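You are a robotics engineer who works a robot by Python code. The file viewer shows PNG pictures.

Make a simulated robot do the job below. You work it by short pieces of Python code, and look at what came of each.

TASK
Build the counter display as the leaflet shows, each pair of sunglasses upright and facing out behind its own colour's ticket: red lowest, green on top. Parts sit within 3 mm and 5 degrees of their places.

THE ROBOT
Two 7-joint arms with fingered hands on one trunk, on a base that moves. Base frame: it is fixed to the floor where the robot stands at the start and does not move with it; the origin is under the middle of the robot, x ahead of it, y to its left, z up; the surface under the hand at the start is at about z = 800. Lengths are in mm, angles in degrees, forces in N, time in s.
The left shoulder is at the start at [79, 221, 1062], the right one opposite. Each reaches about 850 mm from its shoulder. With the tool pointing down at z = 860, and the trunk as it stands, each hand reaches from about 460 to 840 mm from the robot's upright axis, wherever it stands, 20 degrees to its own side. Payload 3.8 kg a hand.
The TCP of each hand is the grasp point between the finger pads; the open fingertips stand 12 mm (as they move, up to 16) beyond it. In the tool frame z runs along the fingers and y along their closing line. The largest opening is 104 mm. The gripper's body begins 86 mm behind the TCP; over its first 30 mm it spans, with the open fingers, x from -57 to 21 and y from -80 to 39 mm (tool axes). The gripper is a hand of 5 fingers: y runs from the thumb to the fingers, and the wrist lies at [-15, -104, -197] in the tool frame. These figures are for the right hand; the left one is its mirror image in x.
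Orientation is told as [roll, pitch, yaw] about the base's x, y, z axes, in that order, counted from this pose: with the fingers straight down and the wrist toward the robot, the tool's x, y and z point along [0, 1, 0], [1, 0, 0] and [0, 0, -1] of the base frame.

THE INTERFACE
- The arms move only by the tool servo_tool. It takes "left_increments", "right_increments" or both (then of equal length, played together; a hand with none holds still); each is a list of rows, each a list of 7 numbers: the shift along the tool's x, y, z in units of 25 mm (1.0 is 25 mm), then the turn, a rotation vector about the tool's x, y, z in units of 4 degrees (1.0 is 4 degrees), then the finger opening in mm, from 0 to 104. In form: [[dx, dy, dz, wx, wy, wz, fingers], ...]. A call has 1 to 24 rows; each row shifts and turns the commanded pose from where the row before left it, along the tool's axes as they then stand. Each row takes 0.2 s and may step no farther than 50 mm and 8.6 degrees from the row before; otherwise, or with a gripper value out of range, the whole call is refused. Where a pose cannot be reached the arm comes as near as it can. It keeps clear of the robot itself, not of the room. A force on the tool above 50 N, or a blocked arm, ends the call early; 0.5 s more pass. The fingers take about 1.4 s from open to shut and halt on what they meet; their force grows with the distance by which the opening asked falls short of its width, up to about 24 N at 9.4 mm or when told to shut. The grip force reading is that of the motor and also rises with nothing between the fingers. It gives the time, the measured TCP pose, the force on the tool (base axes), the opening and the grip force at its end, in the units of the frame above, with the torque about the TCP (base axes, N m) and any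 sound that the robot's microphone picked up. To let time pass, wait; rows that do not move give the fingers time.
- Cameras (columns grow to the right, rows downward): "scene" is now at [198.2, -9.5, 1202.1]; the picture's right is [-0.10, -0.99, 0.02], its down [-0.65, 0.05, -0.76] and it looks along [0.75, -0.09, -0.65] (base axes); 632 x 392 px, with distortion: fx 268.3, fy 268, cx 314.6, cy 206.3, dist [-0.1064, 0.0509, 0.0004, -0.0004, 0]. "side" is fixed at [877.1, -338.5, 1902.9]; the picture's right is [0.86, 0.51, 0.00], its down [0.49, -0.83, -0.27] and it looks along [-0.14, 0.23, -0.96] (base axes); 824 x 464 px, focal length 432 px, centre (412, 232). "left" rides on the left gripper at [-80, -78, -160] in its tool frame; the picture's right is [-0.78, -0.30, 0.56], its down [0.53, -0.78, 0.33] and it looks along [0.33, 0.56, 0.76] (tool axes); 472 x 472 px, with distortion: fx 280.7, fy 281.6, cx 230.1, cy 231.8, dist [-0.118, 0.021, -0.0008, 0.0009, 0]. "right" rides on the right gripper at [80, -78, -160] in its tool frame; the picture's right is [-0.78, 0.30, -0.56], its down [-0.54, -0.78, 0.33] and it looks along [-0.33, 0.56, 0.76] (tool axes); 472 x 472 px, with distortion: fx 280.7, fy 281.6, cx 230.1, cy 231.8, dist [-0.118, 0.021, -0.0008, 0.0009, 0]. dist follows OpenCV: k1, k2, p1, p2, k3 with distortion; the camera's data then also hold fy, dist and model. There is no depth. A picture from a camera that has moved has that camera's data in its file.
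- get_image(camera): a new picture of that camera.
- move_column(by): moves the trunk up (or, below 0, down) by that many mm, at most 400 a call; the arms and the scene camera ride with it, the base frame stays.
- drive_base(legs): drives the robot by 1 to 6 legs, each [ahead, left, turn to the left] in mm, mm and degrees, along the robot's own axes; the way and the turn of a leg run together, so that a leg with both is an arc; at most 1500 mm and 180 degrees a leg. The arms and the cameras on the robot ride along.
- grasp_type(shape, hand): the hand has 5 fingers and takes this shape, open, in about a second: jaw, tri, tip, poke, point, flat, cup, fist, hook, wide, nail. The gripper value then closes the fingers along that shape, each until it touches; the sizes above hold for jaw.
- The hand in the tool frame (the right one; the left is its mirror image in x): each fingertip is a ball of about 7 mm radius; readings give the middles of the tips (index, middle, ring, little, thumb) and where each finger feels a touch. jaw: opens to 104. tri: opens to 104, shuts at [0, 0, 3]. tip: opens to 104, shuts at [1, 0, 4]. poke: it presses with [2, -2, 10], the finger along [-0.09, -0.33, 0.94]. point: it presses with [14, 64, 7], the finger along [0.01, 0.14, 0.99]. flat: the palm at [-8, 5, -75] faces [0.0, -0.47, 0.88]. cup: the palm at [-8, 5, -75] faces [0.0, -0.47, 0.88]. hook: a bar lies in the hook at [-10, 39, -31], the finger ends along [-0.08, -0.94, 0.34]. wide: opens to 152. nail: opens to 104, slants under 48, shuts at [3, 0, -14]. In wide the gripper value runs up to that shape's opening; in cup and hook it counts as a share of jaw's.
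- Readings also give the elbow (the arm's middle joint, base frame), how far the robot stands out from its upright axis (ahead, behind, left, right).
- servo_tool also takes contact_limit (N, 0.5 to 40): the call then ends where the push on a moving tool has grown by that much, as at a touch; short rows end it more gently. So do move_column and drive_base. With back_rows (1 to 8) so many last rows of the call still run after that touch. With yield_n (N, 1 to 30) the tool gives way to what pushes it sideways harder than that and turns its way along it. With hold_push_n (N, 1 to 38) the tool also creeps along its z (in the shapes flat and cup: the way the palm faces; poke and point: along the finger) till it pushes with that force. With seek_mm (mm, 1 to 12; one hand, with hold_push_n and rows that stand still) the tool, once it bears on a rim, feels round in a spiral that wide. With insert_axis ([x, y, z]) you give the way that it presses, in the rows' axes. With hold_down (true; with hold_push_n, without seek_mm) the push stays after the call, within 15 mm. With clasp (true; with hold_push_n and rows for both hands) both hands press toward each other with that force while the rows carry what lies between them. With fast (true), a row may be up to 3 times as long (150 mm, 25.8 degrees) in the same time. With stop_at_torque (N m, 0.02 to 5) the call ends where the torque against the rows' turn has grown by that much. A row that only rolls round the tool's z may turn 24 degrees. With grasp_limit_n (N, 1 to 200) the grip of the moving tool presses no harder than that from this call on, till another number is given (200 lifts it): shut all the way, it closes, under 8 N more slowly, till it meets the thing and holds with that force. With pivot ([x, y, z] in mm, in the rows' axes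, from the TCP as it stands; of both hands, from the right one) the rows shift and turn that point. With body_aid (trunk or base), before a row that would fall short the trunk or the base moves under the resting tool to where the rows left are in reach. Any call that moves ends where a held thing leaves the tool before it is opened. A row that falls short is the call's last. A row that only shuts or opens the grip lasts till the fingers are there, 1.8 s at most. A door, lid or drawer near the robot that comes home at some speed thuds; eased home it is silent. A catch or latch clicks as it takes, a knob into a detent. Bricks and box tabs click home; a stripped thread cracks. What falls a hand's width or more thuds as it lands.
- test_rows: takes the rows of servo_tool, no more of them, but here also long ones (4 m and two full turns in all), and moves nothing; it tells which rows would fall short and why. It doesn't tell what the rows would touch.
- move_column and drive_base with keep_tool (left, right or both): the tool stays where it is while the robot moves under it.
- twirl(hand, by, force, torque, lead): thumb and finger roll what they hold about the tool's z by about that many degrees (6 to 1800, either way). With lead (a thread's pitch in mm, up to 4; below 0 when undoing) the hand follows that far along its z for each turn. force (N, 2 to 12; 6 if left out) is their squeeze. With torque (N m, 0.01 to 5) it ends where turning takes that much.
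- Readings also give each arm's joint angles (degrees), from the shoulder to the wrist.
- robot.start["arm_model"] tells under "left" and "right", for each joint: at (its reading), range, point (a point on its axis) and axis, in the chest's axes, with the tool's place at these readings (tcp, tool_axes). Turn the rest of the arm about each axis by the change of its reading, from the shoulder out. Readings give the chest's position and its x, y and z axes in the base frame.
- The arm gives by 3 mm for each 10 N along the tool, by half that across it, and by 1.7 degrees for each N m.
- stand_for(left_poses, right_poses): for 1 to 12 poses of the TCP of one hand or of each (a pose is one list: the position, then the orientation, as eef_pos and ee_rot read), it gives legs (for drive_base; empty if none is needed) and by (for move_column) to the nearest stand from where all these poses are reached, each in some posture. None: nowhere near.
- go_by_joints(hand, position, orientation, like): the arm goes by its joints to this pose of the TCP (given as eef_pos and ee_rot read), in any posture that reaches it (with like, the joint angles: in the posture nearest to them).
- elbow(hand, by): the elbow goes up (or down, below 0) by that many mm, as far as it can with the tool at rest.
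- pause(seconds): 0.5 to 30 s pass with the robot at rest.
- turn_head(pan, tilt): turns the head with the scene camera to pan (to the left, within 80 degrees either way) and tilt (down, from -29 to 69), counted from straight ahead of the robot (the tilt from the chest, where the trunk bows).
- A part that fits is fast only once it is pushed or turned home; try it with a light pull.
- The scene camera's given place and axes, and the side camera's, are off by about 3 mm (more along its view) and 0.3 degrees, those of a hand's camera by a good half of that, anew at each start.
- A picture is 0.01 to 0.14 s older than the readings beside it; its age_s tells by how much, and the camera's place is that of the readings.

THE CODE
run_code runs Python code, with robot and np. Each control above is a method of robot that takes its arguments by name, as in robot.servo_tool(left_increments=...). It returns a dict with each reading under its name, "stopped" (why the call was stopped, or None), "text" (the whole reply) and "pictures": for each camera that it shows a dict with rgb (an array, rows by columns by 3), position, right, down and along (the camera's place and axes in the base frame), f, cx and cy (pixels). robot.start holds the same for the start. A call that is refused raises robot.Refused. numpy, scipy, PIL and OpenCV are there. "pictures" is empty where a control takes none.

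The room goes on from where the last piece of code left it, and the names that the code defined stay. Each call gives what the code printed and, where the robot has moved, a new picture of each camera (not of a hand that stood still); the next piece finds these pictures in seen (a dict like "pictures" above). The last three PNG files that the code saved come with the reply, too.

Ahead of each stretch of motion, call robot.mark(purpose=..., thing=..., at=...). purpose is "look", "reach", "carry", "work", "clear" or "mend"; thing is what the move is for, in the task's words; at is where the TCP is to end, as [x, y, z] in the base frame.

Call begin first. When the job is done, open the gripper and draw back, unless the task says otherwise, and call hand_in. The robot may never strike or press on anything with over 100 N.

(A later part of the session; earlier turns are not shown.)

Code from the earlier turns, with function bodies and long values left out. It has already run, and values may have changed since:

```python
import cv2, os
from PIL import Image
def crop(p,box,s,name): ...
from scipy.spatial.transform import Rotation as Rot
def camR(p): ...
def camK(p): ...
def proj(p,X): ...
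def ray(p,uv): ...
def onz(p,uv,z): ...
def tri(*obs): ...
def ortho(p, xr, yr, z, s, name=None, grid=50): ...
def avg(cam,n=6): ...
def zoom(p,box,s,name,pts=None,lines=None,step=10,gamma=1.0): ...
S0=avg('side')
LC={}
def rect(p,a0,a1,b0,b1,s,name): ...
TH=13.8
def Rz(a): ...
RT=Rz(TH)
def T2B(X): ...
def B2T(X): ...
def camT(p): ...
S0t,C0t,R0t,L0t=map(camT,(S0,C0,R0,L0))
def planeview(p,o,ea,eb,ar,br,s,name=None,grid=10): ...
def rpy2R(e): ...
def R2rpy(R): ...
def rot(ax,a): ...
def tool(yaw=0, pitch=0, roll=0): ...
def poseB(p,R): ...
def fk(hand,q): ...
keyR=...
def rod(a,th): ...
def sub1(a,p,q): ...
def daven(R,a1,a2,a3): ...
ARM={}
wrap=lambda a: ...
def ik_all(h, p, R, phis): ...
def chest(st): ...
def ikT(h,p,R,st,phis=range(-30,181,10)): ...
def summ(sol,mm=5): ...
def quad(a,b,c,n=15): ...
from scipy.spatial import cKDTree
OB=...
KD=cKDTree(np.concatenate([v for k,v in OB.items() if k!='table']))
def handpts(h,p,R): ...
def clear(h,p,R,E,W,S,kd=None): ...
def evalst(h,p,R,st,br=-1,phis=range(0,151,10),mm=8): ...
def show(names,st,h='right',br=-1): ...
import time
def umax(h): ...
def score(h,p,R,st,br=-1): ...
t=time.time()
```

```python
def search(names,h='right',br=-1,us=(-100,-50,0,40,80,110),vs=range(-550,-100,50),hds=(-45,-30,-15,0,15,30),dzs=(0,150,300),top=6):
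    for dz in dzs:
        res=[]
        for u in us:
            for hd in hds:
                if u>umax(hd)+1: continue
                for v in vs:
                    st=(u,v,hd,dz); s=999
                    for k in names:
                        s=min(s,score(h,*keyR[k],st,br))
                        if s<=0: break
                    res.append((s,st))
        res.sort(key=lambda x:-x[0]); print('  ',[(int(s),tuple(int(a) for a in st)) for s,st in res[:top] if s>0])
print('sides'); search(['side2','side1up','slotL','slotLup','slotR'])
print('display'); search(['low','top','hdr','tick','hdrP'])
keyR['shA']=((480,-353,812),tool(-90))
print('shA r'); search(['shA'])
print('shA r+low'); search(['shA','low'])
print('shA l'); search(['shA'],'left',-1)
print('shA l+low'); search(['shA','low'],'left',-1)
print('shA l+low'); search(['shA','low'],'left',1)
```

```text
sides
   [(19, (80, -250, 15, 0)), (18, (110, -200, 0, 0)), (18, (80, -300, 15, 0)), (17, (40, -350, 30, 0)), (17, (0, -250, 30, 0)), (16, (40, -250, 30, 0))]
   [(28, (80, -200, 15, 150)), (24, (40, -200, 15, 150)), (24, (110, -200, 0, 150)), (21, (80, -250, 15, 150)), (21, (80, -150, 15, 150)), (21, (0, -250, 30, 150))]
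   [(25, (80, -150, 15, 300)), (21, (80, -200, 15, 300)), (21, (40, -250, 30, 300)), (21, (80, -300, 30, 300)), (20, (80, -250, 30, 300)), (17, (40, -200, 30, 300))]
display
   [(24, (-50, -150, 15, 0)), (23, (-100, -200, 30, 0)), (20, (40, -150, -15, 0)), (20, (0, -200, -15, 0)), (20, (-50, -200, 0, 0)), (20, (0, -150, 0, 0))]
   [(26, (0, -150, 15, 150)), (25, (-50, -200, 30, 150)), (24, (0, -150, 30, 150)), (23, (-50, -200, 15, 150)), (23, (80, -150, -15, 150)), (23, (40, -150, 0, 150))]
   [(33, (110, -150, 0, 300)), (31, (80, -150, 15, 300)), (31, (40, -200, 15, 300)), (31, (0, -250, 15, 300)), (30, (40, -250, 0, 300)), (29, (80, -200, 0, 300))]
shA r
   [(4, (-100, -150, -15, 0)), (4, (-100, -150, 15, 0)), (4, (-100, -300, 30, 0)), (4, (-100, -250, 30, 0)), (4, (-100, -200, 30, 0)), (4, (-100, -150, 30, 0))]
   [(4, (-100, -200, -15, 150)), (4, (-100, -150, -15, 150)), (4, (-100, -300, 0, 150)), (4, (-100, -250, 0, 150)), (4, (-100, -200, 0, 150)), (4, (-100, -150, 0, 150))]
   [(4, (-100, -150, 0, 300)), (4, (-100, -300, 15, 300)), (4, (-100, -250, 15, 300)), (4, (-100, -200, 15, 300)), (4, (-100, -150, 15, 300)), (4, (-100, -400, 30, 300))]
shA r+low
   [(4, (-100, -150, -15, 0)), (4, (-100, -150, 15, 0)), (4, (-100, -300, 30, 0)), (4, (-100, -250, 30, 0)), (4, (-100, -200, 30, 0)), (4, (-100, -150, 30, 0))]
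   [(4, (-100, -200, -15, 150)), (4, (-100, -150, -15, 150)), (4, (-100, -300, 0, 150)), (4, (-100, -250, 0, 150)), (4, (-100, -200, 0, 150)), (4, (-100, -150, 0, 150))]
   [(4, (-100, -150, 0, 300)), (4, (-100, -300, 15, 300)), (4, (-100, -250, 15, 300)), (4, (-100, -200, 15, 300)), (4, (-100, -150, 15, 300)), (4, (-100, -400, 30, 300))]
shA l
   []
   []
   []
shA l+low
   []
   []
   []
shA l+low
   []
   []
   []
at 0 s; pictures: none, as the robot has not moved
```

```python
robot.mark(purpose='reach',thing='first side panel',at=[462,-337,1222])
r=robot.move_column(by=180); print(r['text'])
```

```text
time_s: 2.8
left_eef_pos: [429.7, 39.5, 1246.5]
left_ee_rot: [-0.1, 0.2, 0.0]
left_ft_force: [0.2, 1.0, -0.5]
left_wrist_torque: [-0.01, 0.02, 0.03]
left_finger_gap: 103.5
left_grasp_force: 0.1
left_shape: jaw
left_fingertips: [[-5.5, 57.3, 2.9], [10.4, 58.6, 4.3], [28.0, 59.3, 0.6], [43.1, 57.8, -19.5], [0.2, -59.1, 1.7]]
left_joint angles: [90.1, 26.4, -54.7, 113.3, 61.3, -115.2, 69.2]
left_elbow: [296.3, 332.3, 1263.5]
right_eef_pos: [462.8, -337.5, 1221.7]
right_ee_rot: [0.0, 0.2, 0.1]
right_ft_force: [-1.1, 0.0, -0.5]
right_wrist_torque: [0.01, -0.02, 0.02]
right_finger_gap: 103.5
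right_grasp_force: 0.1
right_shape: jaw
right_fingertips: [[6.1, 57.7, 2.5], [-11.1, 59.2, 4.2], [-27.6, 59.5, -0.1], [-44.0, 57.3, -18.5], [0.1, -58.5, 1.7]]
right_joint angles: [64.4, 71.3, -29.0, 112.3, -106.6, 93.9, -149.8]
right_elbow: [130.5, -493.7, 1231.8]
trunk travel left (down, up): [-330.0, 126.0]
robot x, y, heading: [2.5, 1.5, 0.1]
stands out: [540.0, 316.0, 398.0, 568.0]
chest position: [-16.6, -0.1, 1259.3]
chest axes: [[0.999, 0.0, -0.0441], [0.0, 1.0, 0.0002], [0.0441, -0.0002, 0.999]]
head pan, tilt: [-5.9, 26.7]
at 3 s; pictures: scene, right, left, side
```

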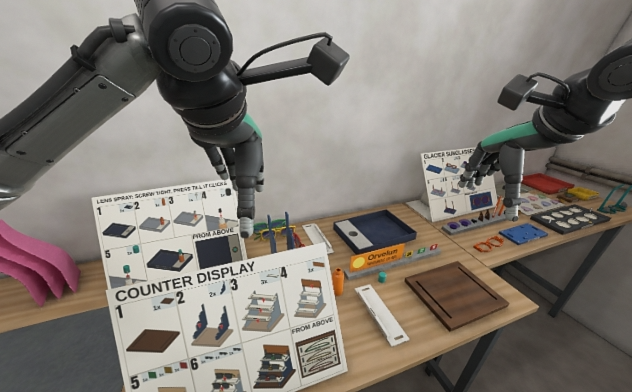

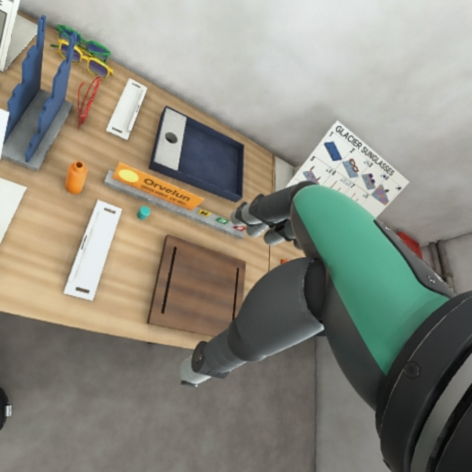

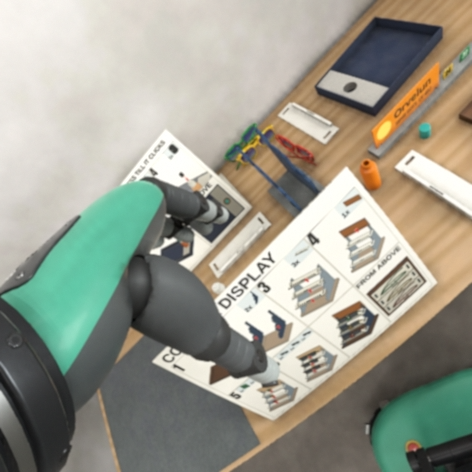

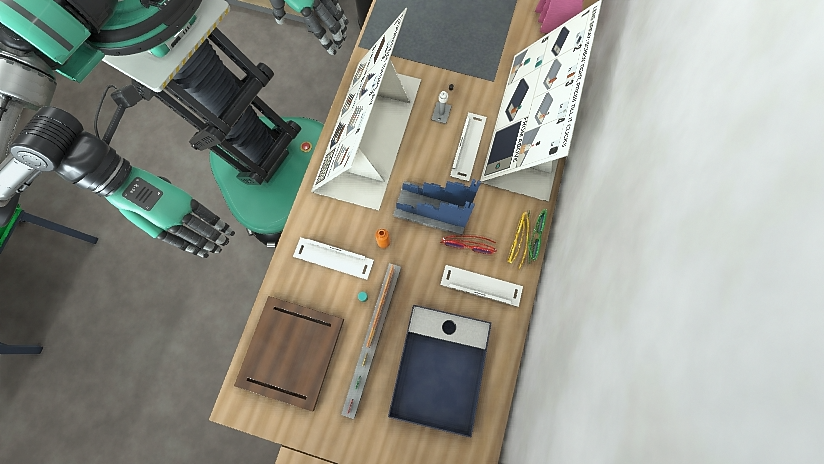

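```python
S1,C1,R1,L1=[camT(avg(c)) for c in ('side','scene','right','left')]
for nm,pp in (('upper',[(207,143),(268,72)]),('lower',[(250,181),(290,127)]),('plat',[(157,93),(231,0)])):
    for z in range(200,1100,10):
        X=onz(S0,pp,z)
        if abs(X[:,1].sum())<9: print(nm,X)
CH0=(np.array(r['chest position'])-[2.5,1.5,0],np.array(r['chest axes']).T)
def umax(h): return 340-(150*np.cos(np.radians(h))+130*abs(np.sin(np.radians(h))))
keyR['shA']=((480,-353,812),rot([0,1,0],-7)@tool(-90))
kw=dict(us=(-50,0,50,100,140,180),dzs=(0,),top=10,hds=(-30,-15,0,15,30,45))
print('sides'); search(['side2','side1up','slotL','slotLup','slotR'],**kw)
print('display'); search(['low','top','hdr','tick','hdrP'],**kw)
print('all'); search(['side2','side1up','slotL','slotLup','slotR','low','top','hdr','tick','hdrP'],**kw)
print('shA r+low'); search(['shA','low'],**kw)
kw=dict(us=(100,140,165,190),dzs=(0,),top=10,hds=(30,45,60,70,80),vs=range(-600,-100,50))
print('far'); search(['shB','shC','red','yel'],**kw)
zoom(S1,(100,0,340,260),5,'a.png',step=20)
```

```text
upper [[  57.9 -139.8  750. ]
 [  70.2  148.2  750. ]]
upper [[  65.  -141.5  760. ]
 [  77.2  143.9  760. ]]
upper [[  72.1 -143.2  770. ]
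 [  84.2  139.7  770. ]]
lower [[  55.1 -124.3  420. ]
 [  54.3  132.7  420. ]]
lower [[  60.6 -125.7  430. ]
 [  59.8  129.6  430. ]]
lower [[  66.1 -127.2  440. ]
 [  65.4  126.4  440. ]]
lower [[  71.7 -128.6  450. ]
 [  70.9  123.2  450. ]]
plat [[  79.4 -146.2 1030. ]
 [  67.4  150.2 1030. ]]
plat [[  88.5 -148.4 1040. ]
 [  76.6  144.6 1040. ]]
sides
   [(25, (180, -200, 0, 0)), (23, (180, -150, 0, 0)), (20, (100, -150, 15, 0)), (19, (140, -250, 15, 0)), (19, (140, -200, 15, 0)), (19, (140, -150, 15, 0)), (15, (100, -300, 30, 0)), (15, (140, -300, 15, 0)), (14, (100, -250, 30, 0)), (13, (50, -150, 30, 0))]
display
   [(29, (50, -150, 15, 0)), (27, (100, -150, 0, 0)), (25, (0, -200, 30, 0)), (25, (100, -150, 15, 0)), (24, (-50, -250, 30, 0)), (24, (140, -150, 0, 0)), (23, (50, -200, 0, 0)), (22, (140, -200, -15, 0)), (22, (50, -350, -15, 0)), (22, (0, -200, 15, 0))]
all
   [(21, (180, -150, 0, 0)), (20, (100, -150, 15, 0)), (19, (140, -150, 15, 0)), (13, (50, -150, 30, 0)), (13, (50, -200, 30, 0)), (13, (140, -200, 15, 0)), (13, (180, -200, 0, 0)), (9, (0, -200, 45, 0)), (8, (100, -150, 30, 0)), (7, (100, -200, 30, 0))]
shA r+low
   [(20, (-50, -150, -15, 0)), (20, (-50, -250, 0, 0)), (20, (-50, -200, 0, 0)), (20, (-50, -150, 0, 0)), (20, (0, -200, -15, 0)), (20, (0, -150, -15, 0)), (17, (50, -150, -30, 0)), (17, (-50, -300, 0, 0)), (17, (50, -150, -15, 0)), (15, (0, -150, 0, 0))]
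far
   [(42, (165, -350, 70, 0)), (39, (165, -400, 80, 0)), (39, (165, -300, 70, 0)), (37, (165, -250, 70, 0)), (36, (165, -350, 80, 0)), (35, (140, -350, 80, 0)), (33, (165, -300, 80, 0)), (33, (140, -350, 70, 0)), (32, (140, -400, 80, 0)), (30, (165, -250, 80, 0))]
at 3 s; pictures: a.png
```

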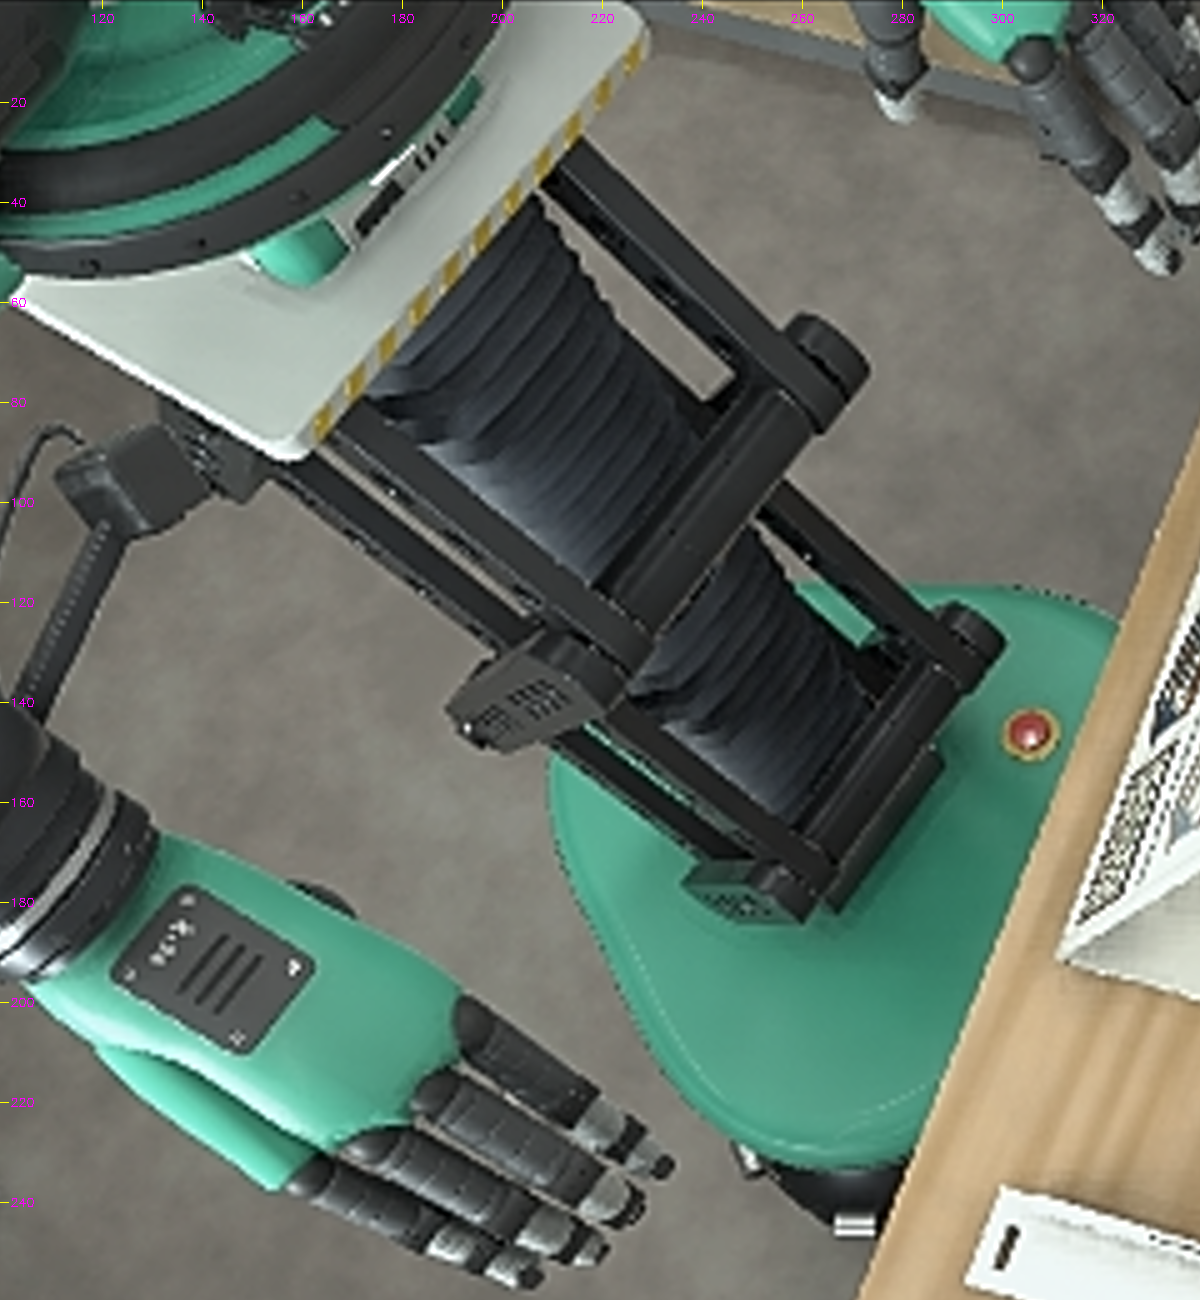

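```python
for st in [(150,-220,12,0),(170,-220,8,0),(170,-260,8,0),(130,-200,15,0)]:
    print(st); show(['side1','side2','side1up','slotL','slotLup','slotR','low','top','hdr','tick','hdrP'],st)
```

```text
(150, -220, 12, 0)
  side1  phi 0..100 best 80 m50 c114 [74, 27, -79, 54, 108, -61, -62]
  side2  phi 0..100 best 90 m40 c103 [80, 17, -91, 46, 118, -57, -62]
  side1up phi 0..100 best 80 m49 c141 [80, 30, -79, 60, 108, -66, -56]
  slotL  phi 40..130 best 110 m31 c180 [55, 104, -81, 113, 130, -54, -92]
  slotLup phi 50..120 best 90 m24 c250 [98, 113, -105, 120, 119, -72, -78]
  slotR  phi 60..130 best 110 m29 c180 [76, 104, -100, 82, 135, -77, -115]
  low    phi 30..150 best 40 m11 c105 [-42, -9, 54, 133, 51, -66, -35]
  top    phi 0..150 best 0 m10 c210 [-1, -2, 59, 134, 29, -102, -33]
  hdr    phi 0..150 best 20 m33 c115 [-1, 18, 9, 111, 13, -73, 10]
  tick   phi 0..150 best 40 m57 c80 [-6, 37, 28, 83, 47, -58, -17]
  hdrP   phi 10..140 best 30 m14 c275 [-14, 30, 50, 130, 47, -95, -2]
(170, -220, 8, 0)
  side1  phi 0..100 best 90 m47 c114 [80, 24, -91, 56, 117, -57, -62]
  side2  phi 0..100 best 90 m37 c103 [80, 14, -92, 48, 117, -56, -61]
  side1up phi 0..100 best 80 m49 c141 [81, 26, -79, 61, 107, -66, -54]
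  slotL  phi 40..130 best 70 m30 c180 [-33, 59, 30, 114, 99, -82, -77]
  slotLup phi 50..120 best 70 m22 c250 [-42, 61, 47, 122, 107, -87, -71]
  slotR  phi 60..130 best 110 m29 c180 [70, 101, -95, 84, 135, -76, -114]
  low    phi 30..150 best 30 m10 c105 [-35, -13, 56, 134, 48, -73, -42]
  top    phi 0..150 best 0 m9 c210 [-2, -2, 55, 135, 29, -102, -33]
  hdr    phi 0..140 best 10 m32 c115 [1, 9, 9, 112, 8, -75, 3]
  tick   phi 0..150 best 110 m59 c80 [19, 85, -51, 85, 74, -19, 18]
  hdrP   phi 10..140 best 20 m13 c261 [-5, 23, 45, 131, 41, -101, -8]
(170, -260, 8, 0)
  side1  phi 0..100 best 90 m40 c114 [80, 17, -92, 51, 117, -56, -61]
  side2  phi 0..100 best 90 m28 c103 [81, 5, -93, 38, 118, -57, -62]
  side1up phi 0..100 best 90 m43 c141 [87, 20, -91, 56, 116, -60, -55]
  slotL  phi 40..130 best 60 m25 c180 [-23, 52, 23, 119, 91, -87, -70]
  slotLup phi 50..130 best 60 m17 c250 [-27, 55, 35, 127, 99, -92, -63]
  slotR  phi 60..130 best 110 m30 c180 [66, 103, -91, 92, 134, -71, -109]
  low    --
  top    --
  hdr    phi 0..100 best 10 m31 c115 [1, 9, 3, 113, 4, -75, 9]
  tick   phi 0..150 best 40 m53 c80 [-6, 35, 20, 91, 41, -58, -9]
  hdrP   --
(130, -200, 15, 0)
  side1  phi 0..100 best 80 m50 c114 [74, 31, -77, 52, 109, -63, -65]
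  side2  phi 0..100 best 70 m43 c103 [71, 21, -69, 45, 99, -65, -62]
  side1up phi 0..100 best 80 m47 c141 [80, 34, -78, 58, 109, -68, -59]
  slotL  phi 50..130 best 110 m32 c180 [63, 106, -89, 108, 132, -57, -95]
  slotLup phi 50..120 best 90 m28 c250 [98, 115, -104, 116, 121, -75, -82]
  slotR  phi 60..130 best 110 m28 c180 [82, 103, -106, 74, 136, -80, -118]
  low    phi 20..60 best 40 m15 c105 [-39, -7, 59, 129, 53, -67, -35]
  top    phi 0..150 best 10 m15 c210 [-7, 6, 61, 129, 36, -97, -27]
  hdr    phi 0..150 best 20 m36 c115 [-1, 18, 15, 108, 15, -72, 7]
  tick   phi 0..150 best 120 m58 c80 [38, 89, -76, 77, 101, -13, -1]
  hdrP   phi 10..140 best 30 m19 c275 [-15, 31, 54, 125, 48, -94, -5]
at 3 s; pictures: none, as the robot has not moved
```

```python
LAST=dict(r)
def upd(r,verbose=False):
    LAST.update({k:v for k,v in r.items() if k not in('pictures',)})
    if verbose: print(r['text'])
    return r
def stance():
    x,y,h=LAST['robot x, y, heading']; p=B2T([x,y,0]); return (p[0],p[1],h-TH,0)
def chestT(): return B2T(LAST['chest position']), RT.T@np.array(LAST['chest axes']).T
def leg_to(a,b):
    d=Rz(-a[2])@np.array([b[0]-a[0],b[1]-a[1],0]); th=b[2]-a[2]; t=np.radians(th)
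    k=1 if abs(t)<1e-4 else (t/2)/np.sin(t/2)
    w=Rz(-th/2)@d*k; return [float(w[0]),float(w[1]),float(th)]
def drive(*sts,**kw):
    a=stance(); legs=[]
    for b in sts: legs.append(leg_to(a,b)); a=b
    r=upd(robot.drive_base(legs=legs,**kw)); print('legs',np.round(legs),'stopped',r['stopped'],'stance',np.round(stance(),1)); return r
def mark(purpose,thing,p): robot.mark(purpose=purpose,thing=thing,at=[float(a) for a in np.round(T2B(p))])
mark('reach','first side panel',(750,-197,930))
r=drive((150,-240,10,0))
r=upd(robot.turn_head(pan=-38,tilt=48),True)
```

```text
legs [[ 156. -238.   24.]] stopped None stance [ 144.1 -237.8   10.2    0. ]
time_s: 6.3
left_eef_pos: [573.2, 11.4, 1246.4]
left_ee_rot: [0.0, 0.1, 23.7]
left_ft_force: [0.1, 0.0, 0.4]
left_wrist_torque: [-0.01, 0.01, 0.02]
left_finger_gap: 103.5
left_grasp_force: 0.2
left_shape: jaw
left_fingertips: [[-5.5, 57.3, 2.9], [10.4, 58.6, 4.3], [28.0, 59.3, 0.6], [43.1, 57.8, -19.5], [0.2, -59.1, 1.7]]
left_joint angles: [90.1, 26.3, -54.6, 113.3, 61.4, -115.2, 69.3]
left_elbow: [334.5, 219.9, 1263.3]
right_eef_pos: [757.4, -319.7, 1222.7]
right_ee_rot: [0.0, 0.1, 24.0]
right_ft_force: [-0.4, -0.3, 0.5]
right_wrist_torque: [-0.01, 0.0, -0.01]
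right_finger_gap: 103.5
right_grasp_force: 0.1
right_shape: jaw
right_fingertips: [[6.1, 57.7, 2.5], [-11.1, 59.2, 4.2], [-27.6, 59.5, -0.1], [-44.0, 57.3, -18.5], [0.1, -58.5, 1.7]]
right_joint angles: [64.6, 71.2, -29.0, 112.3, -106.6, 94.0, -149.8]
right_elbow: [513.2, -596.9, 1230.5]
trunk travel left (down, up): [-330.0, 126.0]
robot x, y, heading: [196.6, -196.6, 23.9]
stands out: [539.0, 384.0, 398.0, 568.0]
chest position: [182.5, -205.7, 1259.2]
chest axes: [[0.9138, 0.4038, -0.0437], [-0.4042, 0.9147, 0.0001], [0.04, 0.0176, 0.999]]
head pan, tilt: [-37.9, 48.0]
at 6 s; pictures: scene, right, left, side
```

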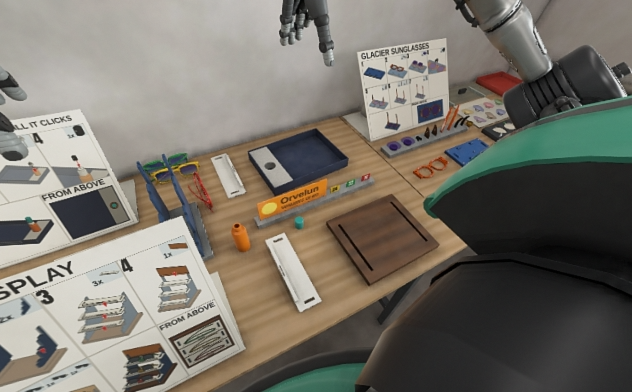

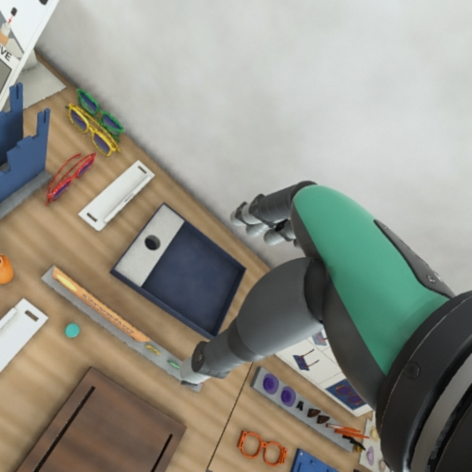

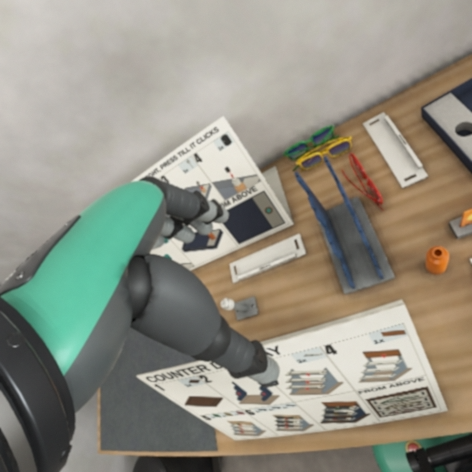

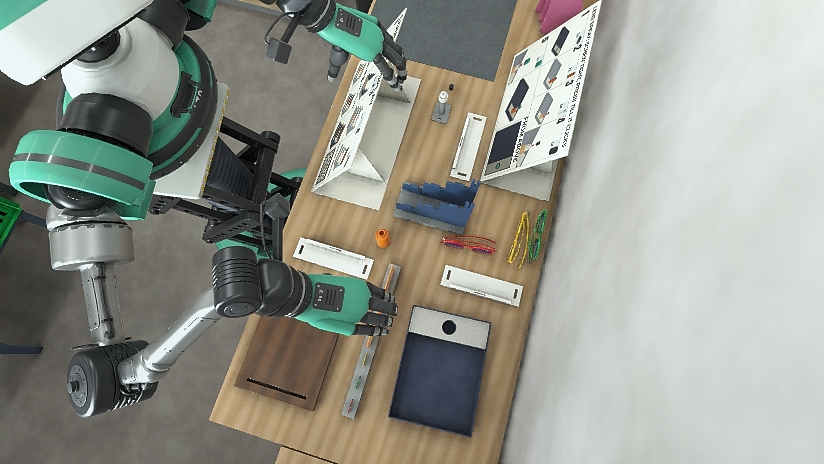

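```python
from scipy.ndimage import map_coordinates
S2,C2,R2,L2=[camT(avg(c)) for c in ('side','scene','right','left')]
# ---------- models ----------
def prism(poly,axis,a,b,holes=()):
    # poly 2D, extruded along axis (0,1,2) from a to b ; returns segs, faces
    def lift(P,c): return np.insert(np.array(P,float),axis,c,axis=1)
    A,B=lift(poly,a),lift(poly,b); n=len(A); segs=[];faces=[A,B]
    for i in range(n):
        j=(i+1)%n; segs+= [(A[i],A[j]),(B[i],B[j]),(A[i],B[i])]; faces.append(np.array([A[i],A[j],B[j],B[i]]))
    for H in holes:
        H=lift(H,b+0.02)
        for i in range(len(H)): segs.append((H[i],H[(i+1)%len(H)]))
    return segs,faces
def rc(cx,cy,w,h): return [(cx-w/2,cy-h/2),(cx+w/2,cy-h/2),(cx+w/2,cy+h/2),(cx-w/2,cy+h/2)]
def m_base(g): return prism(rc(0,0,g['bL'],g['bW']),2,0,g['bH'],[rc(0,s*g['sp'],g['bsl'],g['bsw']) for s in(1,-1)])
def side_poly(g):
    # origin: middle of the tongue at shoulder level ; x to the back
    f=-g['sL']/2; P=[(f,0)]
    for i in range(3):
        x=f+i*g['sd']; z=g['s0']+i*g['sh']; t=x+g['tc']
        P+=[(x,z),(t-g['tl']/2,z),(t-g['tl']/2,z+g['th']),(t+g['tl']/2,z+g['th']),(t+g['tl']/2,z),(x+g['sd'],z)]
    x=f+3*g['sd']; H=g['sH']; n=g['nc']
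    P+=[(x,H),(n-g['nw']/2,H),(n-g['nw']/2,H-g['nd']),(n+g['nw']/2,H-g['nd']),(n+g['nw']/2,H),(-f,H),(-f,0),(g['gl']/2,0),(g['gl']/2,-g['gh']),(-g['gl']/2,-g['gh']),(-g['gl']/2,0)]
    return P
def m_side(g): return prism(side_poly(g),1,-g['st']/2,g['st']/2)
def m_shelf(g):
    # origin: centre of plate underside ; x to the back ; lip at -x
    s1,f1=prism(rc(0,0,g['hD'],g['hL']),2,0,g['ht'],[rc(g['hsx'],s*g['sp'],g['hsl'],g['hsw']) for s in(1,-1)])
    x=-g['hD']/2+g['lt']/2
    s2,f2=prism(rc(x,0,g['lt'],g['lL']),2,g['ht'],g['lH'],[rc(x,0,g['kw'],g['kl'])])
    return s1+s2,f1+f2
def m_hold1(g): return prism(rc(0,0,g['h1L'],g['h1W']),2,0,g['h1H'])
def m_hold2(g): return prism(rc(0,0,g['h2L'],g['h2W']),2,0,g['h2H'])
def m_hdr(g): return prism(rc(0,0,g['dt'],g['dL']),2,0,g['dH'])
def m_tick(g): return prism(rc(0,0,g['kt'],g['kL']),2,0,g['kH'])
G=dict(z0=800,bL=200,bW=224,bH=16,sp=88,bsl=152,bsw=7,sL=186,sd=56,s0=26,sh=52,tc=31,tl=22,th=8,sH=185,nc=84,nw=4,nd=28,gl=150,gh=12,st=6,
       hD=55,hL=204,ht=4,hsx=3.5,hsl=24,hsw=7,lt=9,lL=158,lH=16,kw=2.5,kl=32,h1L=189,h1W=100,h1H=16,h2L=32,h2W=378,h2H=16,dt=3,dL=202,dH=76,kt=1.5,kL=31,kH=36)
OBJ={'base':[m_base,[485.5,-625,0,0,0,0.3]],'side1':[m_side,[716.5,-196.7,16.5,0,0,0.3]],'side2':[m_side,[716.5,-140.7,16.5,0,0,0.3]],
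     'shA':[m_shelf,[508,-375,0,0,0,-90.5]],'shB':[m_shelf,[894,-329,0,0,0,90]],'shC':[m_shelf,[758,40,0,0,0,0]],
     'hold1':[m_hold1,[716,-170,0,0,0,0.3]],'hold2':[m_hold2,[667.5,-535,0,0,0,0.3]],'hdr':[m_hdr,[667.5,-460,5,0,0,0.3]],
     'tY':[m_tick,[667.5,-590,5,0,0,0.3]],'tG':[m_tick,[667.8,-645,5,0,0,0.3]],'tR':[m_tick,[668,-700,5,0,0,0.3]]}
def Rpose(ps): return Rot.from_euler('xyz',ps[3:6],degrees=True).as_matrix()
def place(name,g=None,ps=None):
    g=g or G; ps=OBJ[name][1] if ps is None else ps
    s,f=OBJ[name][0](g); R=Rpose(ps); t=np.array([ps[0],ps[1],ps[2]+g['z0']])
    return np.array(s)@R.T+t,[x@R.T+t for x in f]
from matplotlib.path import Path as MPath
```

```text
Traceback (most recent call last):
  File "code17", line 48, in <module>
    from matplotlib.path import Path as MPath
ModuleNotFoundError: No module named 'matplotlib'
at 6 s; pictures: none, as the robot has not moved
```

```python
def inpoly(P,Q):
    x,y=Q[:,0:1],Q[:,1:2]; a=P; b=np.roll(P,-1,0)
    with np.errstate(divide='ignore',invalid='ignore'):
        c=((a[:,1]>y)!=(b[:,1]>y))&(x<(b[:,0]-a[:,0])*(y-a[:,1])/(b[:,1]-a[:,1])+a[:,0])
    return c.sum(1)%2==1
def visible(c,X,faces,eps=0.3):
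    D=X-c; L=np.linalg.norm(D,axis=1); vis=np.ones(len(X),bool)
    for F in faces:
        n=np.cross(F,np.roll(F,-1,0)).sum(0); nn=np.linalg.norm(n)
        if nn<1e-6: continue
        n/=nn; den=D@n
        with np.errstate(divide='ignore',invalid='ignore'): t=((F[0]-c)@n)/den
        m=(t>0)&(t*L<L-eps)&vis
        if not m.any(): continue
        Q=c+D[m]*t[m,None]; k=np.argmax(abs(n)); ii=[i for i in range(3) if i!=k]
        idx=np.where(m)[0]; vis[idx[inpoly(F[:,ii],Q[:,ii])]]=False
    return vis
STATIC=[np.array([(388,-222,803),(386,203,803),(545,203,1068),(545,-222,1068)],float)]+prism(rc(620,-294,36,36),2,800,893)[1]
CAMC={k:np.zeros(6) for k in('scene','side','left','right')}
def corr(p,c):
    R=camR(p); q=dict(p); q['position']=p['position']+R.T@c[:3]
    R2=Rot.from_rotvec(np.radians(c[3:])).as_matrix()@R
    q['right'],q['down'],q['along']=R2; return q
HM=np.array([(226,215),(243,196),(300,178),(345,185),(472,285),(472,472),(372,472),(370,390),(318,340),(245,375),(190,395),(174,380),(180,352),(225,320),(250,275),(285,255),(255,245),(232,232)],float)
class V:
    def __init__(s,p,cam,masks=(),hand=True):
        s.p=p; s.cam=cam; s.e=np.zeros(6); s.masks=[np.array(m,float) for m in masks]
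        if hand and cam=='right': s.masks.append(HM)
        if hand and cam=='left': s.masks.append(HM*[-1,1]+[461,0])
        s.im=cv2.GaussianBlur(p['rgb'].astype(np.float32),(0,0),0.5 if cam in('side','scene') else 0.3)
        s.im=255*(s.im/255)**0.9
    def c(s): return corr(s.p,CAMC[s.cam]+s.e)
def samples(v,names,occl,g=None,poses=None,step=2.0,minsep=2.2):
    p=v.c(); faces=list(STATIC); SG={}
    for n in dict.fromkeys(list(names)+list(occl)):
        s,f=place(n,g,None if poses is None else poses.get(n)); SG[n]=s; faces+=f
    H,W=v.im.shape[:2]; rec=[]
    for n in SG:
        uv=proj(p,SG[n])
        for i,(a,b) in enumerate(uv):
            if a[0]<-5e3 or b[0]<-5e3: continue
            L=np.linalg.norm(b-a); k=int(min(L/step,150))
            if k<1: continue
            for t in (np.arange(k)+.5)/k: rec.append((n,i,t,min(t,1-t)*L))
    if not rec: return None
    X=np.array([SG[n][i,0]*(1-t)+SG[n][i,1]*t for n,i,t,_ in rec]); D=np.array([SG[n][i,1]-SG[n][i,0] for n,i,t,_ in rec]); D/=np.linalg.norm(D,axis=1)[:,None]
    uv=proj(p,X); ok=(uv[:,0]>4)&(uv[:,0]<W-5)&(uv[:,1]>4)&(uv[:,1]<H-5)
    for m in v.masks: ok&=~inpoly(m,uv)
    if ok.sum()<3: return None
    ok[ok]=visible(p['position'],X[ok],faces)
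    if ok.sum()<3: return None
    T=proj(p,X+D*.5)-uv; T/=np.linalg.norm(T,axis=1)[:,None]+1e-9; N=np.c_[-T[:,1],T[:,0]]
    idx=np.where(ok)[0]; kd=cKDTree(uv[idx]); keep=[]; near=[]
    for j in idx:
        if rec[j][0] not in names or rec[j][3]<1.2: continue
        nb=idx[kd.query_ball_point(uv[j],6)]; dn=abs((uv[nb]-uv[j])@N[j]); dt=abs((uv[nb]-uv[j])@T[j]); par=abs(T[nb]@T[j])>0.7
        o=dn[(dn>0.35)&(dt<1.5)&par]; sep=o.min() if len(o) else 9
        if sep>=minsep: keep.append(j); near.append(sep)
    if not keep: return None
    return dict(rec=[rec[j] for j in keep],uv=uv[keep],N=N[keep],T=T[keep],sep=np.array(near),alluv=uv[idx])
def measure(v,s,w,gmin=5):
    off=np.arange(-w-1,w+1.01,0.25); pr=0
    for dt in(-.7,0,.7):
        Q=s['uv'][:,None]+off[None,:,None]*s['N'][:,None]+dt*s['T'][:,None]
        pr=pr+np.stack([map_coordinates(v.im[...,c],[Q[...,1],Q[...,0]],order=1,mode='nearest') for c in range(3)],-1)/3
    gr=np.linalg.norm(pr[:,4:]-pr[:,:-4],axis=-1); o=off[2:-2]
    gr=(gr[:,:-2]+2*gr[:,1:-1]+gr[:,2:])/4; o=o[1:-1]
    lim=np.minimum(w,np.maximum(s['sep']*0.55,1.0) if w<2 else w)
    lm=np.zeros_like(gr,bool); lm[:,1:-1]=(gr[:,1:-1]>=gr[:,:-2])&(gr[:,1:-1]>=gr[:,2:])
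    sc=gr*lm*(abs(o)[None]<=np.reshape(lim,(-1,1)))*np.exp(-(o/w)**2/2)[None]
    k=np.clip(sc.argmax(1),1,len(o)-2); r=np.arange(len(k)); a,b,c=gr[r,k-1],gr[r,k],gr[r,k+1]
    d=o[k]+0.25*np.clip(0.5*(a-c)/np.minimum(a-2*b+c,-1e-6),-1,1)
    wt=np.where((sc.max(1)>0)&(b>gmin),np.minimum(b/30,1),0)
    return s['uv']+d[:,None]*s['N'],wt
CS={'scene':[2.5,2.5,4,.3,.3,.3],'side':[2.5,2.5,4,.3,.3,.3],'left':[1.5,1.5,2.5,.17,.17,.17],'right':[1.5,1.5,2.5,.17,.17,.17]}
ES=np.array([.4,.4,.4,.06,.06,.06])
def fit(jobs,free,gfree={},cams=(),ws=(3,2,1.5,1.2),pere=True,verbose=True,minsep=2.2,gmin=5):
    # jobs: (view,names,occluders); free: name -> 6 sigmas (0 = fixed)
    par=[]
    for n,sg in free.items(): par+=[('o',n,i,OBJ[n][1][i],sg[i]) for i in range(6) if sg[i]>0]
    par+=[('g',k,0,G[k],sg) for k,sg in gfree.items()]
    for c in cams: par+=[('c',c,i,0,CS[c][i]) for i in range(6)]
    if pere:
        for v,_,_ in jobs:
            if v.cam!='side': par+=[('e',v,i,0,ES[i]) for i in range(6)]
    def get(q): return OBJ[q[1]][1][q[2]] if q[0]=='o' else G[q[1]] if q[0]=='g' else CAMC[q[1]][q[2]] if q[0]=='c' else q[1].e[q[2]]
    def put(q,x):
        if q[0]=='o': OBJ[q[1]][1][q[2]]=float(x)
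        elif q[0]=='g': G[q[1]]=float(x)
        elif q[0]=='c': CAMC[q[1]][q[2]]=x
        else: q[1].e[q[2]]=x
    for w in ws:
        dat=[]
        for v,names,occl in jobs:
            s=samples(v,names,occl,minsep=minsep)
            if s is None: continue
            m,wt=measure(v,s,w,gmin); nm=np.array([x[0] for x in s['rec']]); 
            dat.append((v,nm,np.array([x[1] for x in s['rec']]),np.array([x[2] for x in s['rec']]),s['N'],m,wt))
        used=set(n for d in dat for n in d[1])
        def res(SG,only=None,base=None):
            out=[]
            for k,(v,nm,i,t,N,m,wt) in enumerate(dat):
                if only is not None and not only(v,nm): out.append(base[k]); continue
                X=np.zeros((len(t),3))
                for n in set(nm):
                    a=nm==n; X[a]=SG[n][i[a],0]*(1-t[a,None])+SG[n][i[a],1]*t[a,None]
                out.append(((proj(v.c(),X)-m)*N).sum(1))
            return out
        SG={n:place(n)[0] for n in used}; r0l=res(SG); r0=np.concatenate(r0l); J=np.zeros((len(r0),len(par)))
        for j,q in enumerate(par):
            x=get(q); h=0.02; put(q,x+h)
            if q[0]=='o':
                if q[1] in used: rr=res({**SG,q[1]:place(q[1])[0]},lambda v,nm:q[1] in nm,r0l)
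                else: rr=r0l
            elif q[0]=='g': rr=res({n:place(n)[0] for n in used})
            elif q[0]=='c': rr=res(SG,lambda v,nm:v.cam==q[1],r0l)
            else: rr=res(SG,lambda v,nm:v is q[1],r0l)
            put(q,x); J[:,j]=(np.concatenate(rr)-r0)/h
        wt=np.concatenate([d[6] for d in dat]); x0=np.array([get(q) for q in par]); mu=np.array([q[3] for q in par]); sg=np.array([q[4] for q in par]); dx=np.zeros(len(par))
        for it in range(8):
            rr=r0+J@dx; W=wt/(1+(rr/max(0.3,w*0.3))**2)/0.8**2
            A=J.T@(J*W[:,None])+np.diag(1/sg**2); dx=np.linalg.solve(A,-J.T@(W*r0)-(x0-mu)/sg**2)
        for q,x in zip(par,x0+dx): put(q,x)
    rr=r0+J@dx; sd=np.sqrt(np.diag(np.linalg.inv(A)))
    if verbose:
        k=0; tx=''
        for d in dat:
            n=len(d[3]); a=wt[k:k+n]>0; tx+=f"{d[0].cam}:{a.sum()}/{np.median(abs(rr[k:k+n][a])) if a.any() else 0:.2f} "; k+=n
        print(tx)
        for n in free: print(' ',n,[round(x,2) for x in OBJ[n][1]],'sd',[round(float(s),2) for q,s in zip(par,sd) if q[0]=='o' and q[1]==n])
        if gfree: print(' ',{k:round(G[k],2) for k in gfree})
        for c in cams: print(' ',c,[round(float(x),2) for x in CAMC[c]])
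def overlay(v,names,name,box=None,s=None,occl=(),gamma=1.0):
    sm=samples(v,names,occl,step=0.7,minsep=0); uv=sm['uv']; H,W=v.im.shape[:2]
    if box is None: box=(max(0,int(uv[:,0].min())-12),max(0,int(uv[:,1].min())-12),min(W,int(uv[:,0].max())+12),min(H,int(uv[:,1].max())+12))
    s=s or min(1400/(box[2]-box[0]),1200/(box[3]-box[1]),14)
    zoom(v.p,box,s,name,step=10 if s>4 else 20,gamma=gamma); im=np.array(Image.open(name))
    for q in (uv-[box[0]-.5,box[1]-.5])*s-.5: cv2.circle(im,(int(round(q[0]*4)),int(round(q[1]*4))),4,(0,255,0),-1,cv2.LINE_AA,2)
    Image.fromarray(im).save(name)
vS0=V(S0t,'side'); vC0=V(C0t,'scene'); vR0=V(R0t,'right'); vL0=V(L0t,'left'); vC1=V(C1,'scene'); vR1=V(R1,'right'); vL1=V(L1,'left'); vC2=V(C2,'scene'); vR2=V(R2,'right'); vL2=V(L2,'left')
ALL=list(OBJ); VIEWS=[vS0,vC0,vR0,vL0,vC1,vR1,vL1,vC2,vR2,vL2]
overlay(vR1,ALL,'a.png'); overlay(vR2,ALL,'b.png'); overlay(vS0,ALL,'c.png')
```

```text
at 6 s; pictures: a.png, b.png, c.png
```

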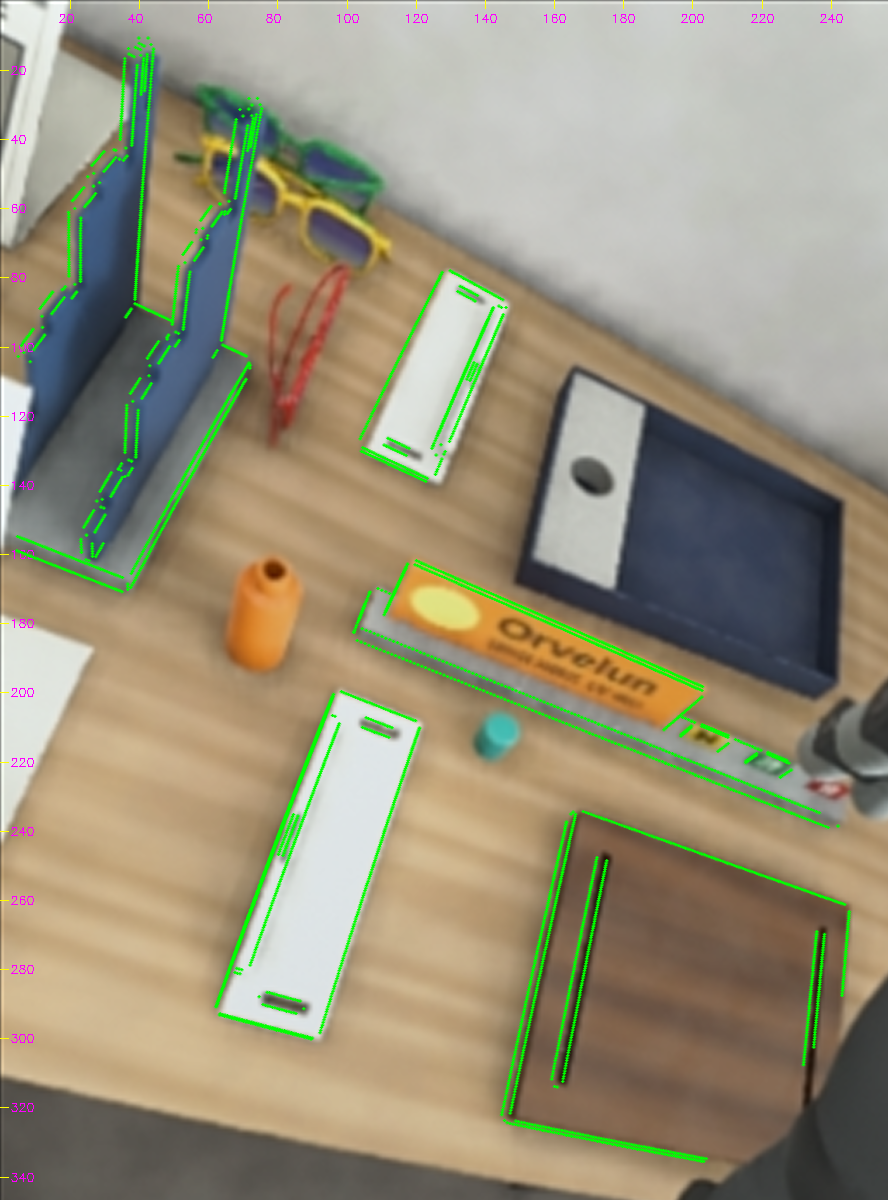

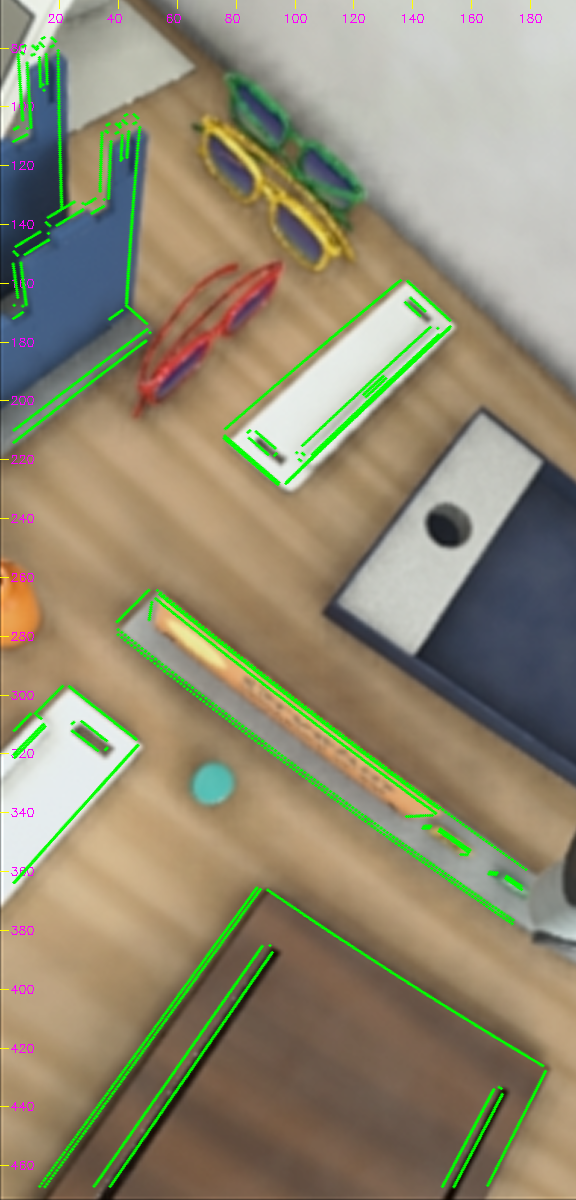

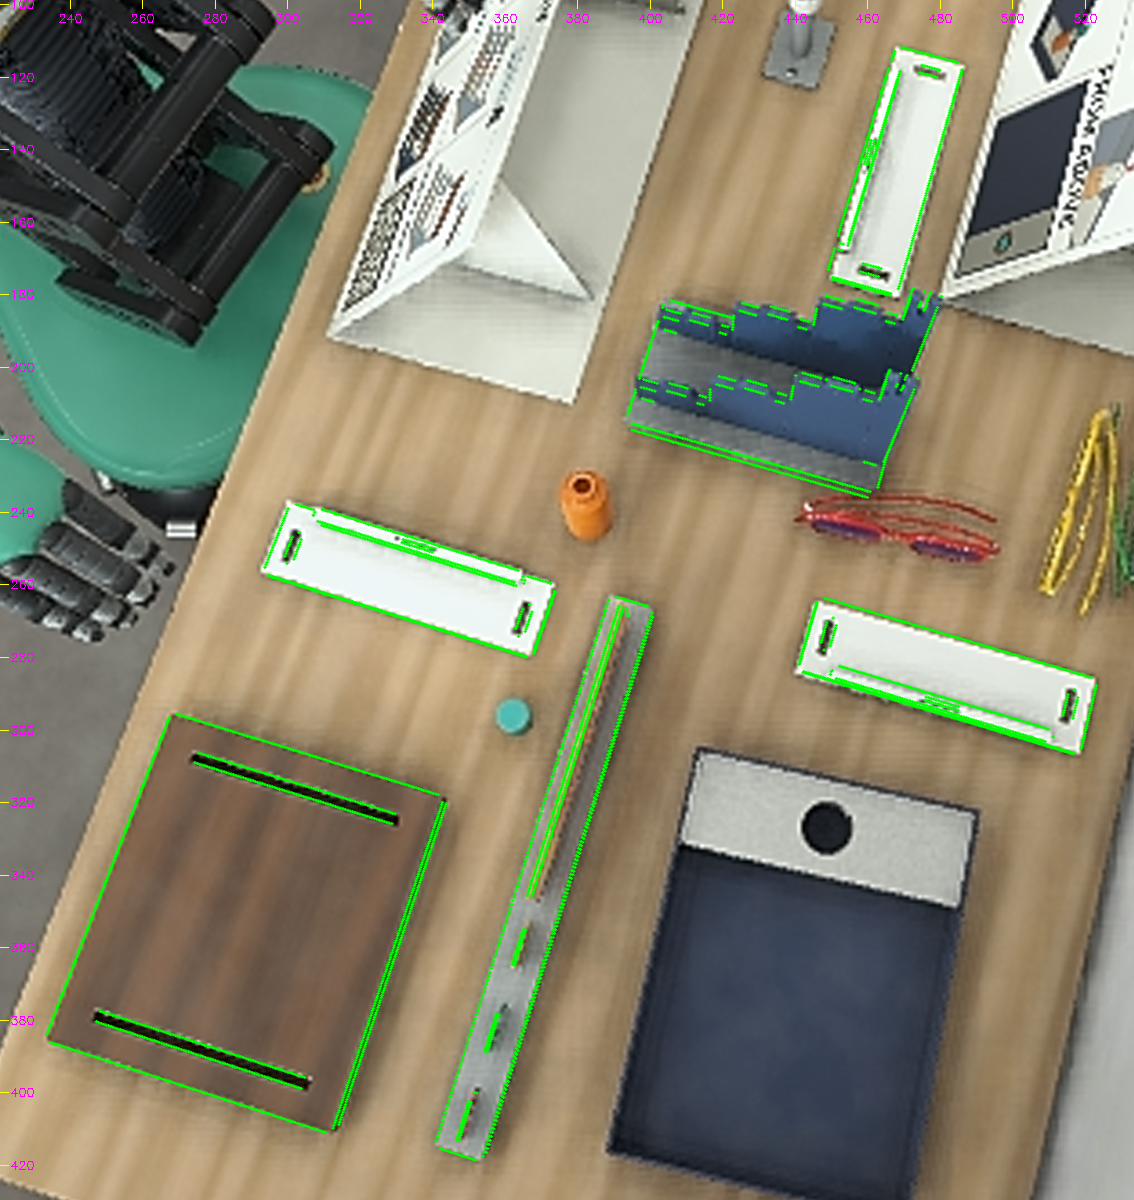

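```python
t=time.time()
flat=[5,5,0,0,0,2]
free={n:flat for n in ['base','shA','shB','shC','hold1','hold2']}
free.update({n:[5,5,1,1,0,2] for n in ['side1','side2']}); free.update({n:[3,5,0,0,2,1] for n in ['hdr','tY','tG','tR']})
fit([(v,ALL,ALL) for v in VIEWS],free,{'z0':3},cams=('scene','side','left','right'),ws=(3.5,3,2))
gf={k:2 for k in 'z0 bL bW bH sp bsl sL sd s0 sh tc tl th sH nc hD hL hsx hsl lt lL lH h1L h1W h1H h2L h2W h2H dL dH kL kH'.split()}; gf.update(bsw=.5,hsw=.5,st=.5,ht=.7)
fit([(v,ALL,ALL) for v in VIEWS],free,gf,cams=('scene','side','left','right'),ws=(2,1.5,1.2))
print(time.time()-t)
overlay(vR1,ALL,'a.png'); overlay(vR2,ALL,'b.png'); overlay(vL2,ALL,'c.png')
```

```text
side:800/0.18 scene:472/0.20 right:1044/0.19 left:389/0.27 scene:394/0.16 right:984/0.18 left:574/0.27 scene:647/0.14 right:636/0.21 left:368/0.31 
  base [486.85, -631.51, 0, 0, 0, 0.35] sd [0.93, 0.78, 0.1]
  shA [508.53, -379.53, 0, 0, 0, -90.48] sd [0.78, 0.76, 0.09]
  shB [895.0, -337.48, 0, 0, 0, 90.82] sd [0.86, 0.91, 0.12]
  shC [761.62, 30.98, 0, 0, 0, 0.61] sd [0.89, 0.99, 0.22]
  hold1 [716.34, -173.83, 0, 0, 0, 0.02] sd [0.8, 0.83, 0.17]
  hold2 [668.55, -541.03, 0, 0, 0, 0.26] sd [0.86, 0.81, 0.1]
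  side1 [719.48, -201.91, 15.18, -0.01, 0, -0.12] sd [0.78, 0.83, 0.48, 0.13, 0.12]
  side2 [719.38, -141.18, 17.0, 0.42, 0, -2.83] sd [0.8, 0.88, 0.64, 0.14, 0.21]
  hdr [669.35, -465.08, 5, 0, 0.53, 0.89] sd [1.19, 0.81, 1.1, 0.36]
  tY [666.38, -583.71, 5, 0, -0.68, 0.38] sd [2.02, 2.03, 1.92, 1.0]
  tG [666.36, -644.83, 5, 0, -0.51, 0.38] sd [1.75, 1.86, 1.86, 0.97]
  tR [666.82, -699.91, 5, 0, -0.33, 0.35] sd [1.97, 2.31, 1.89, 0.97]
  {'z0': 800.27}
  scene [1.05, 1.25, 2.06, 0.06, -0.39, -0.05]
  side [1.05, -0.85, -2.29, 0.35, 0.05, -0.1]
  left [1.81, 0.46, 3.07, -0.0, -0.09, 0.0]
  right [2.21, -2.0, -1.26, 0.26, -0.15, -0.0]
side:732/0.13 scene:477/0.09 right:980/0.12 left:426/0.13 scene:381/0.08 right:846/0.11 left:521/0.12 scene:607/0.09 right:627/0.11 left:294/0.18 
  base [487.63, -630.8, 0, 0, 0, 0.33] sd [0.96, 1.01, 0.1]
  shA [509.03, -379.14, 0, 0, 0, -90.48] sd [0.8, 0.83, 0.09]
  shB [895.97, -336.85, 0, 0, 0, 90.89] sd [1.01, 0.96, 0.12]
  shC [764.02, 31.59, 0, 0, 0, 0.53] sd [0.97, 1.04, 0.23]
  hold1 [717.47, -173.7, 0, 0, 0, 0.1] sd [0.94, 0.89, 0.19]
  hold2 [669.8, -540.57, 0, 0, 0, 0.12] sd [0.92, 1.01, 0.1]
  side1 [720.87, -201.64, 14.95, -0.06, 0, -0.02] sd [0.9, 0.86, 0.76, 0.14, 0.15]
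  side2 [720.75, -142.04, 17.0, 0.23, 0, -2.06] sd [0.93, 0.94, 0.75, 0.15, 0.26]
  hdr [670.19, -464.45, 5, 0, 0.42, 0.71] sd [1.27, 0.99, 1.18, 0.43]
  tY [664.78, -581.05, 5, 0, -1.28, 0.41] sd [1.96, 1.99, 1.9, 1.0]
  tG [667.24, -644.59, 5, 0, -0.34, 0.34] sd [1.9, 2.11, 1.88, 0.98]
  tR [667.51, -699.36, 5, 0, -0.2, 0.38] sd [2.06, 2.57, 1.9, 0.98]
  {'z0': 800.87, 'bL': 200.25, 'bW': 223.75, 'bH': 14.85, 'sp': 87.95, 'bsl': 151.08, 'sL': 187.21, 'sd': 56.01, 's0': 27.7, 'sh': 49.5, 'tc': 30.76, 'tl': 22.81, 'th': 8.89, 'sH': 183.49, 'nc': 83.99, 'hD': 54.27, 'hL': 204.86, 'hsx': 3.42, 'hsl': 24.39, 'lt': 7.95, 'lL': 159.45, 'lH': 14.16, 'h1L': 190.58, 'h1W': 100.05, 'h1H': 15.35, 'h2L': 32.64, 'h2W': 377.65, 'h2H': 14.81, 'dL': 201.11, 'dH': 76.0, 'kL': 30.94, 'kH': 34.98, 'bsw': 6.28, 'hsw': 6.6, 'st': 5.41, 'ht': 4.21}
  scene [1.27, 0.5, 2.32, 0.09, -0.31, -0.11]
  side [0.04, 0.44, -3.12, 0.27, -0.08, -0.16]
  left [1.52, 0.46, 2.59, 0.09, -0.06, -0.05]
  right [1.49, -1.09, -0.26, 0.11, -0.18, -0.09]
24.076566457748413
at 6 s; pictures: a.png, b.png, c.png
```

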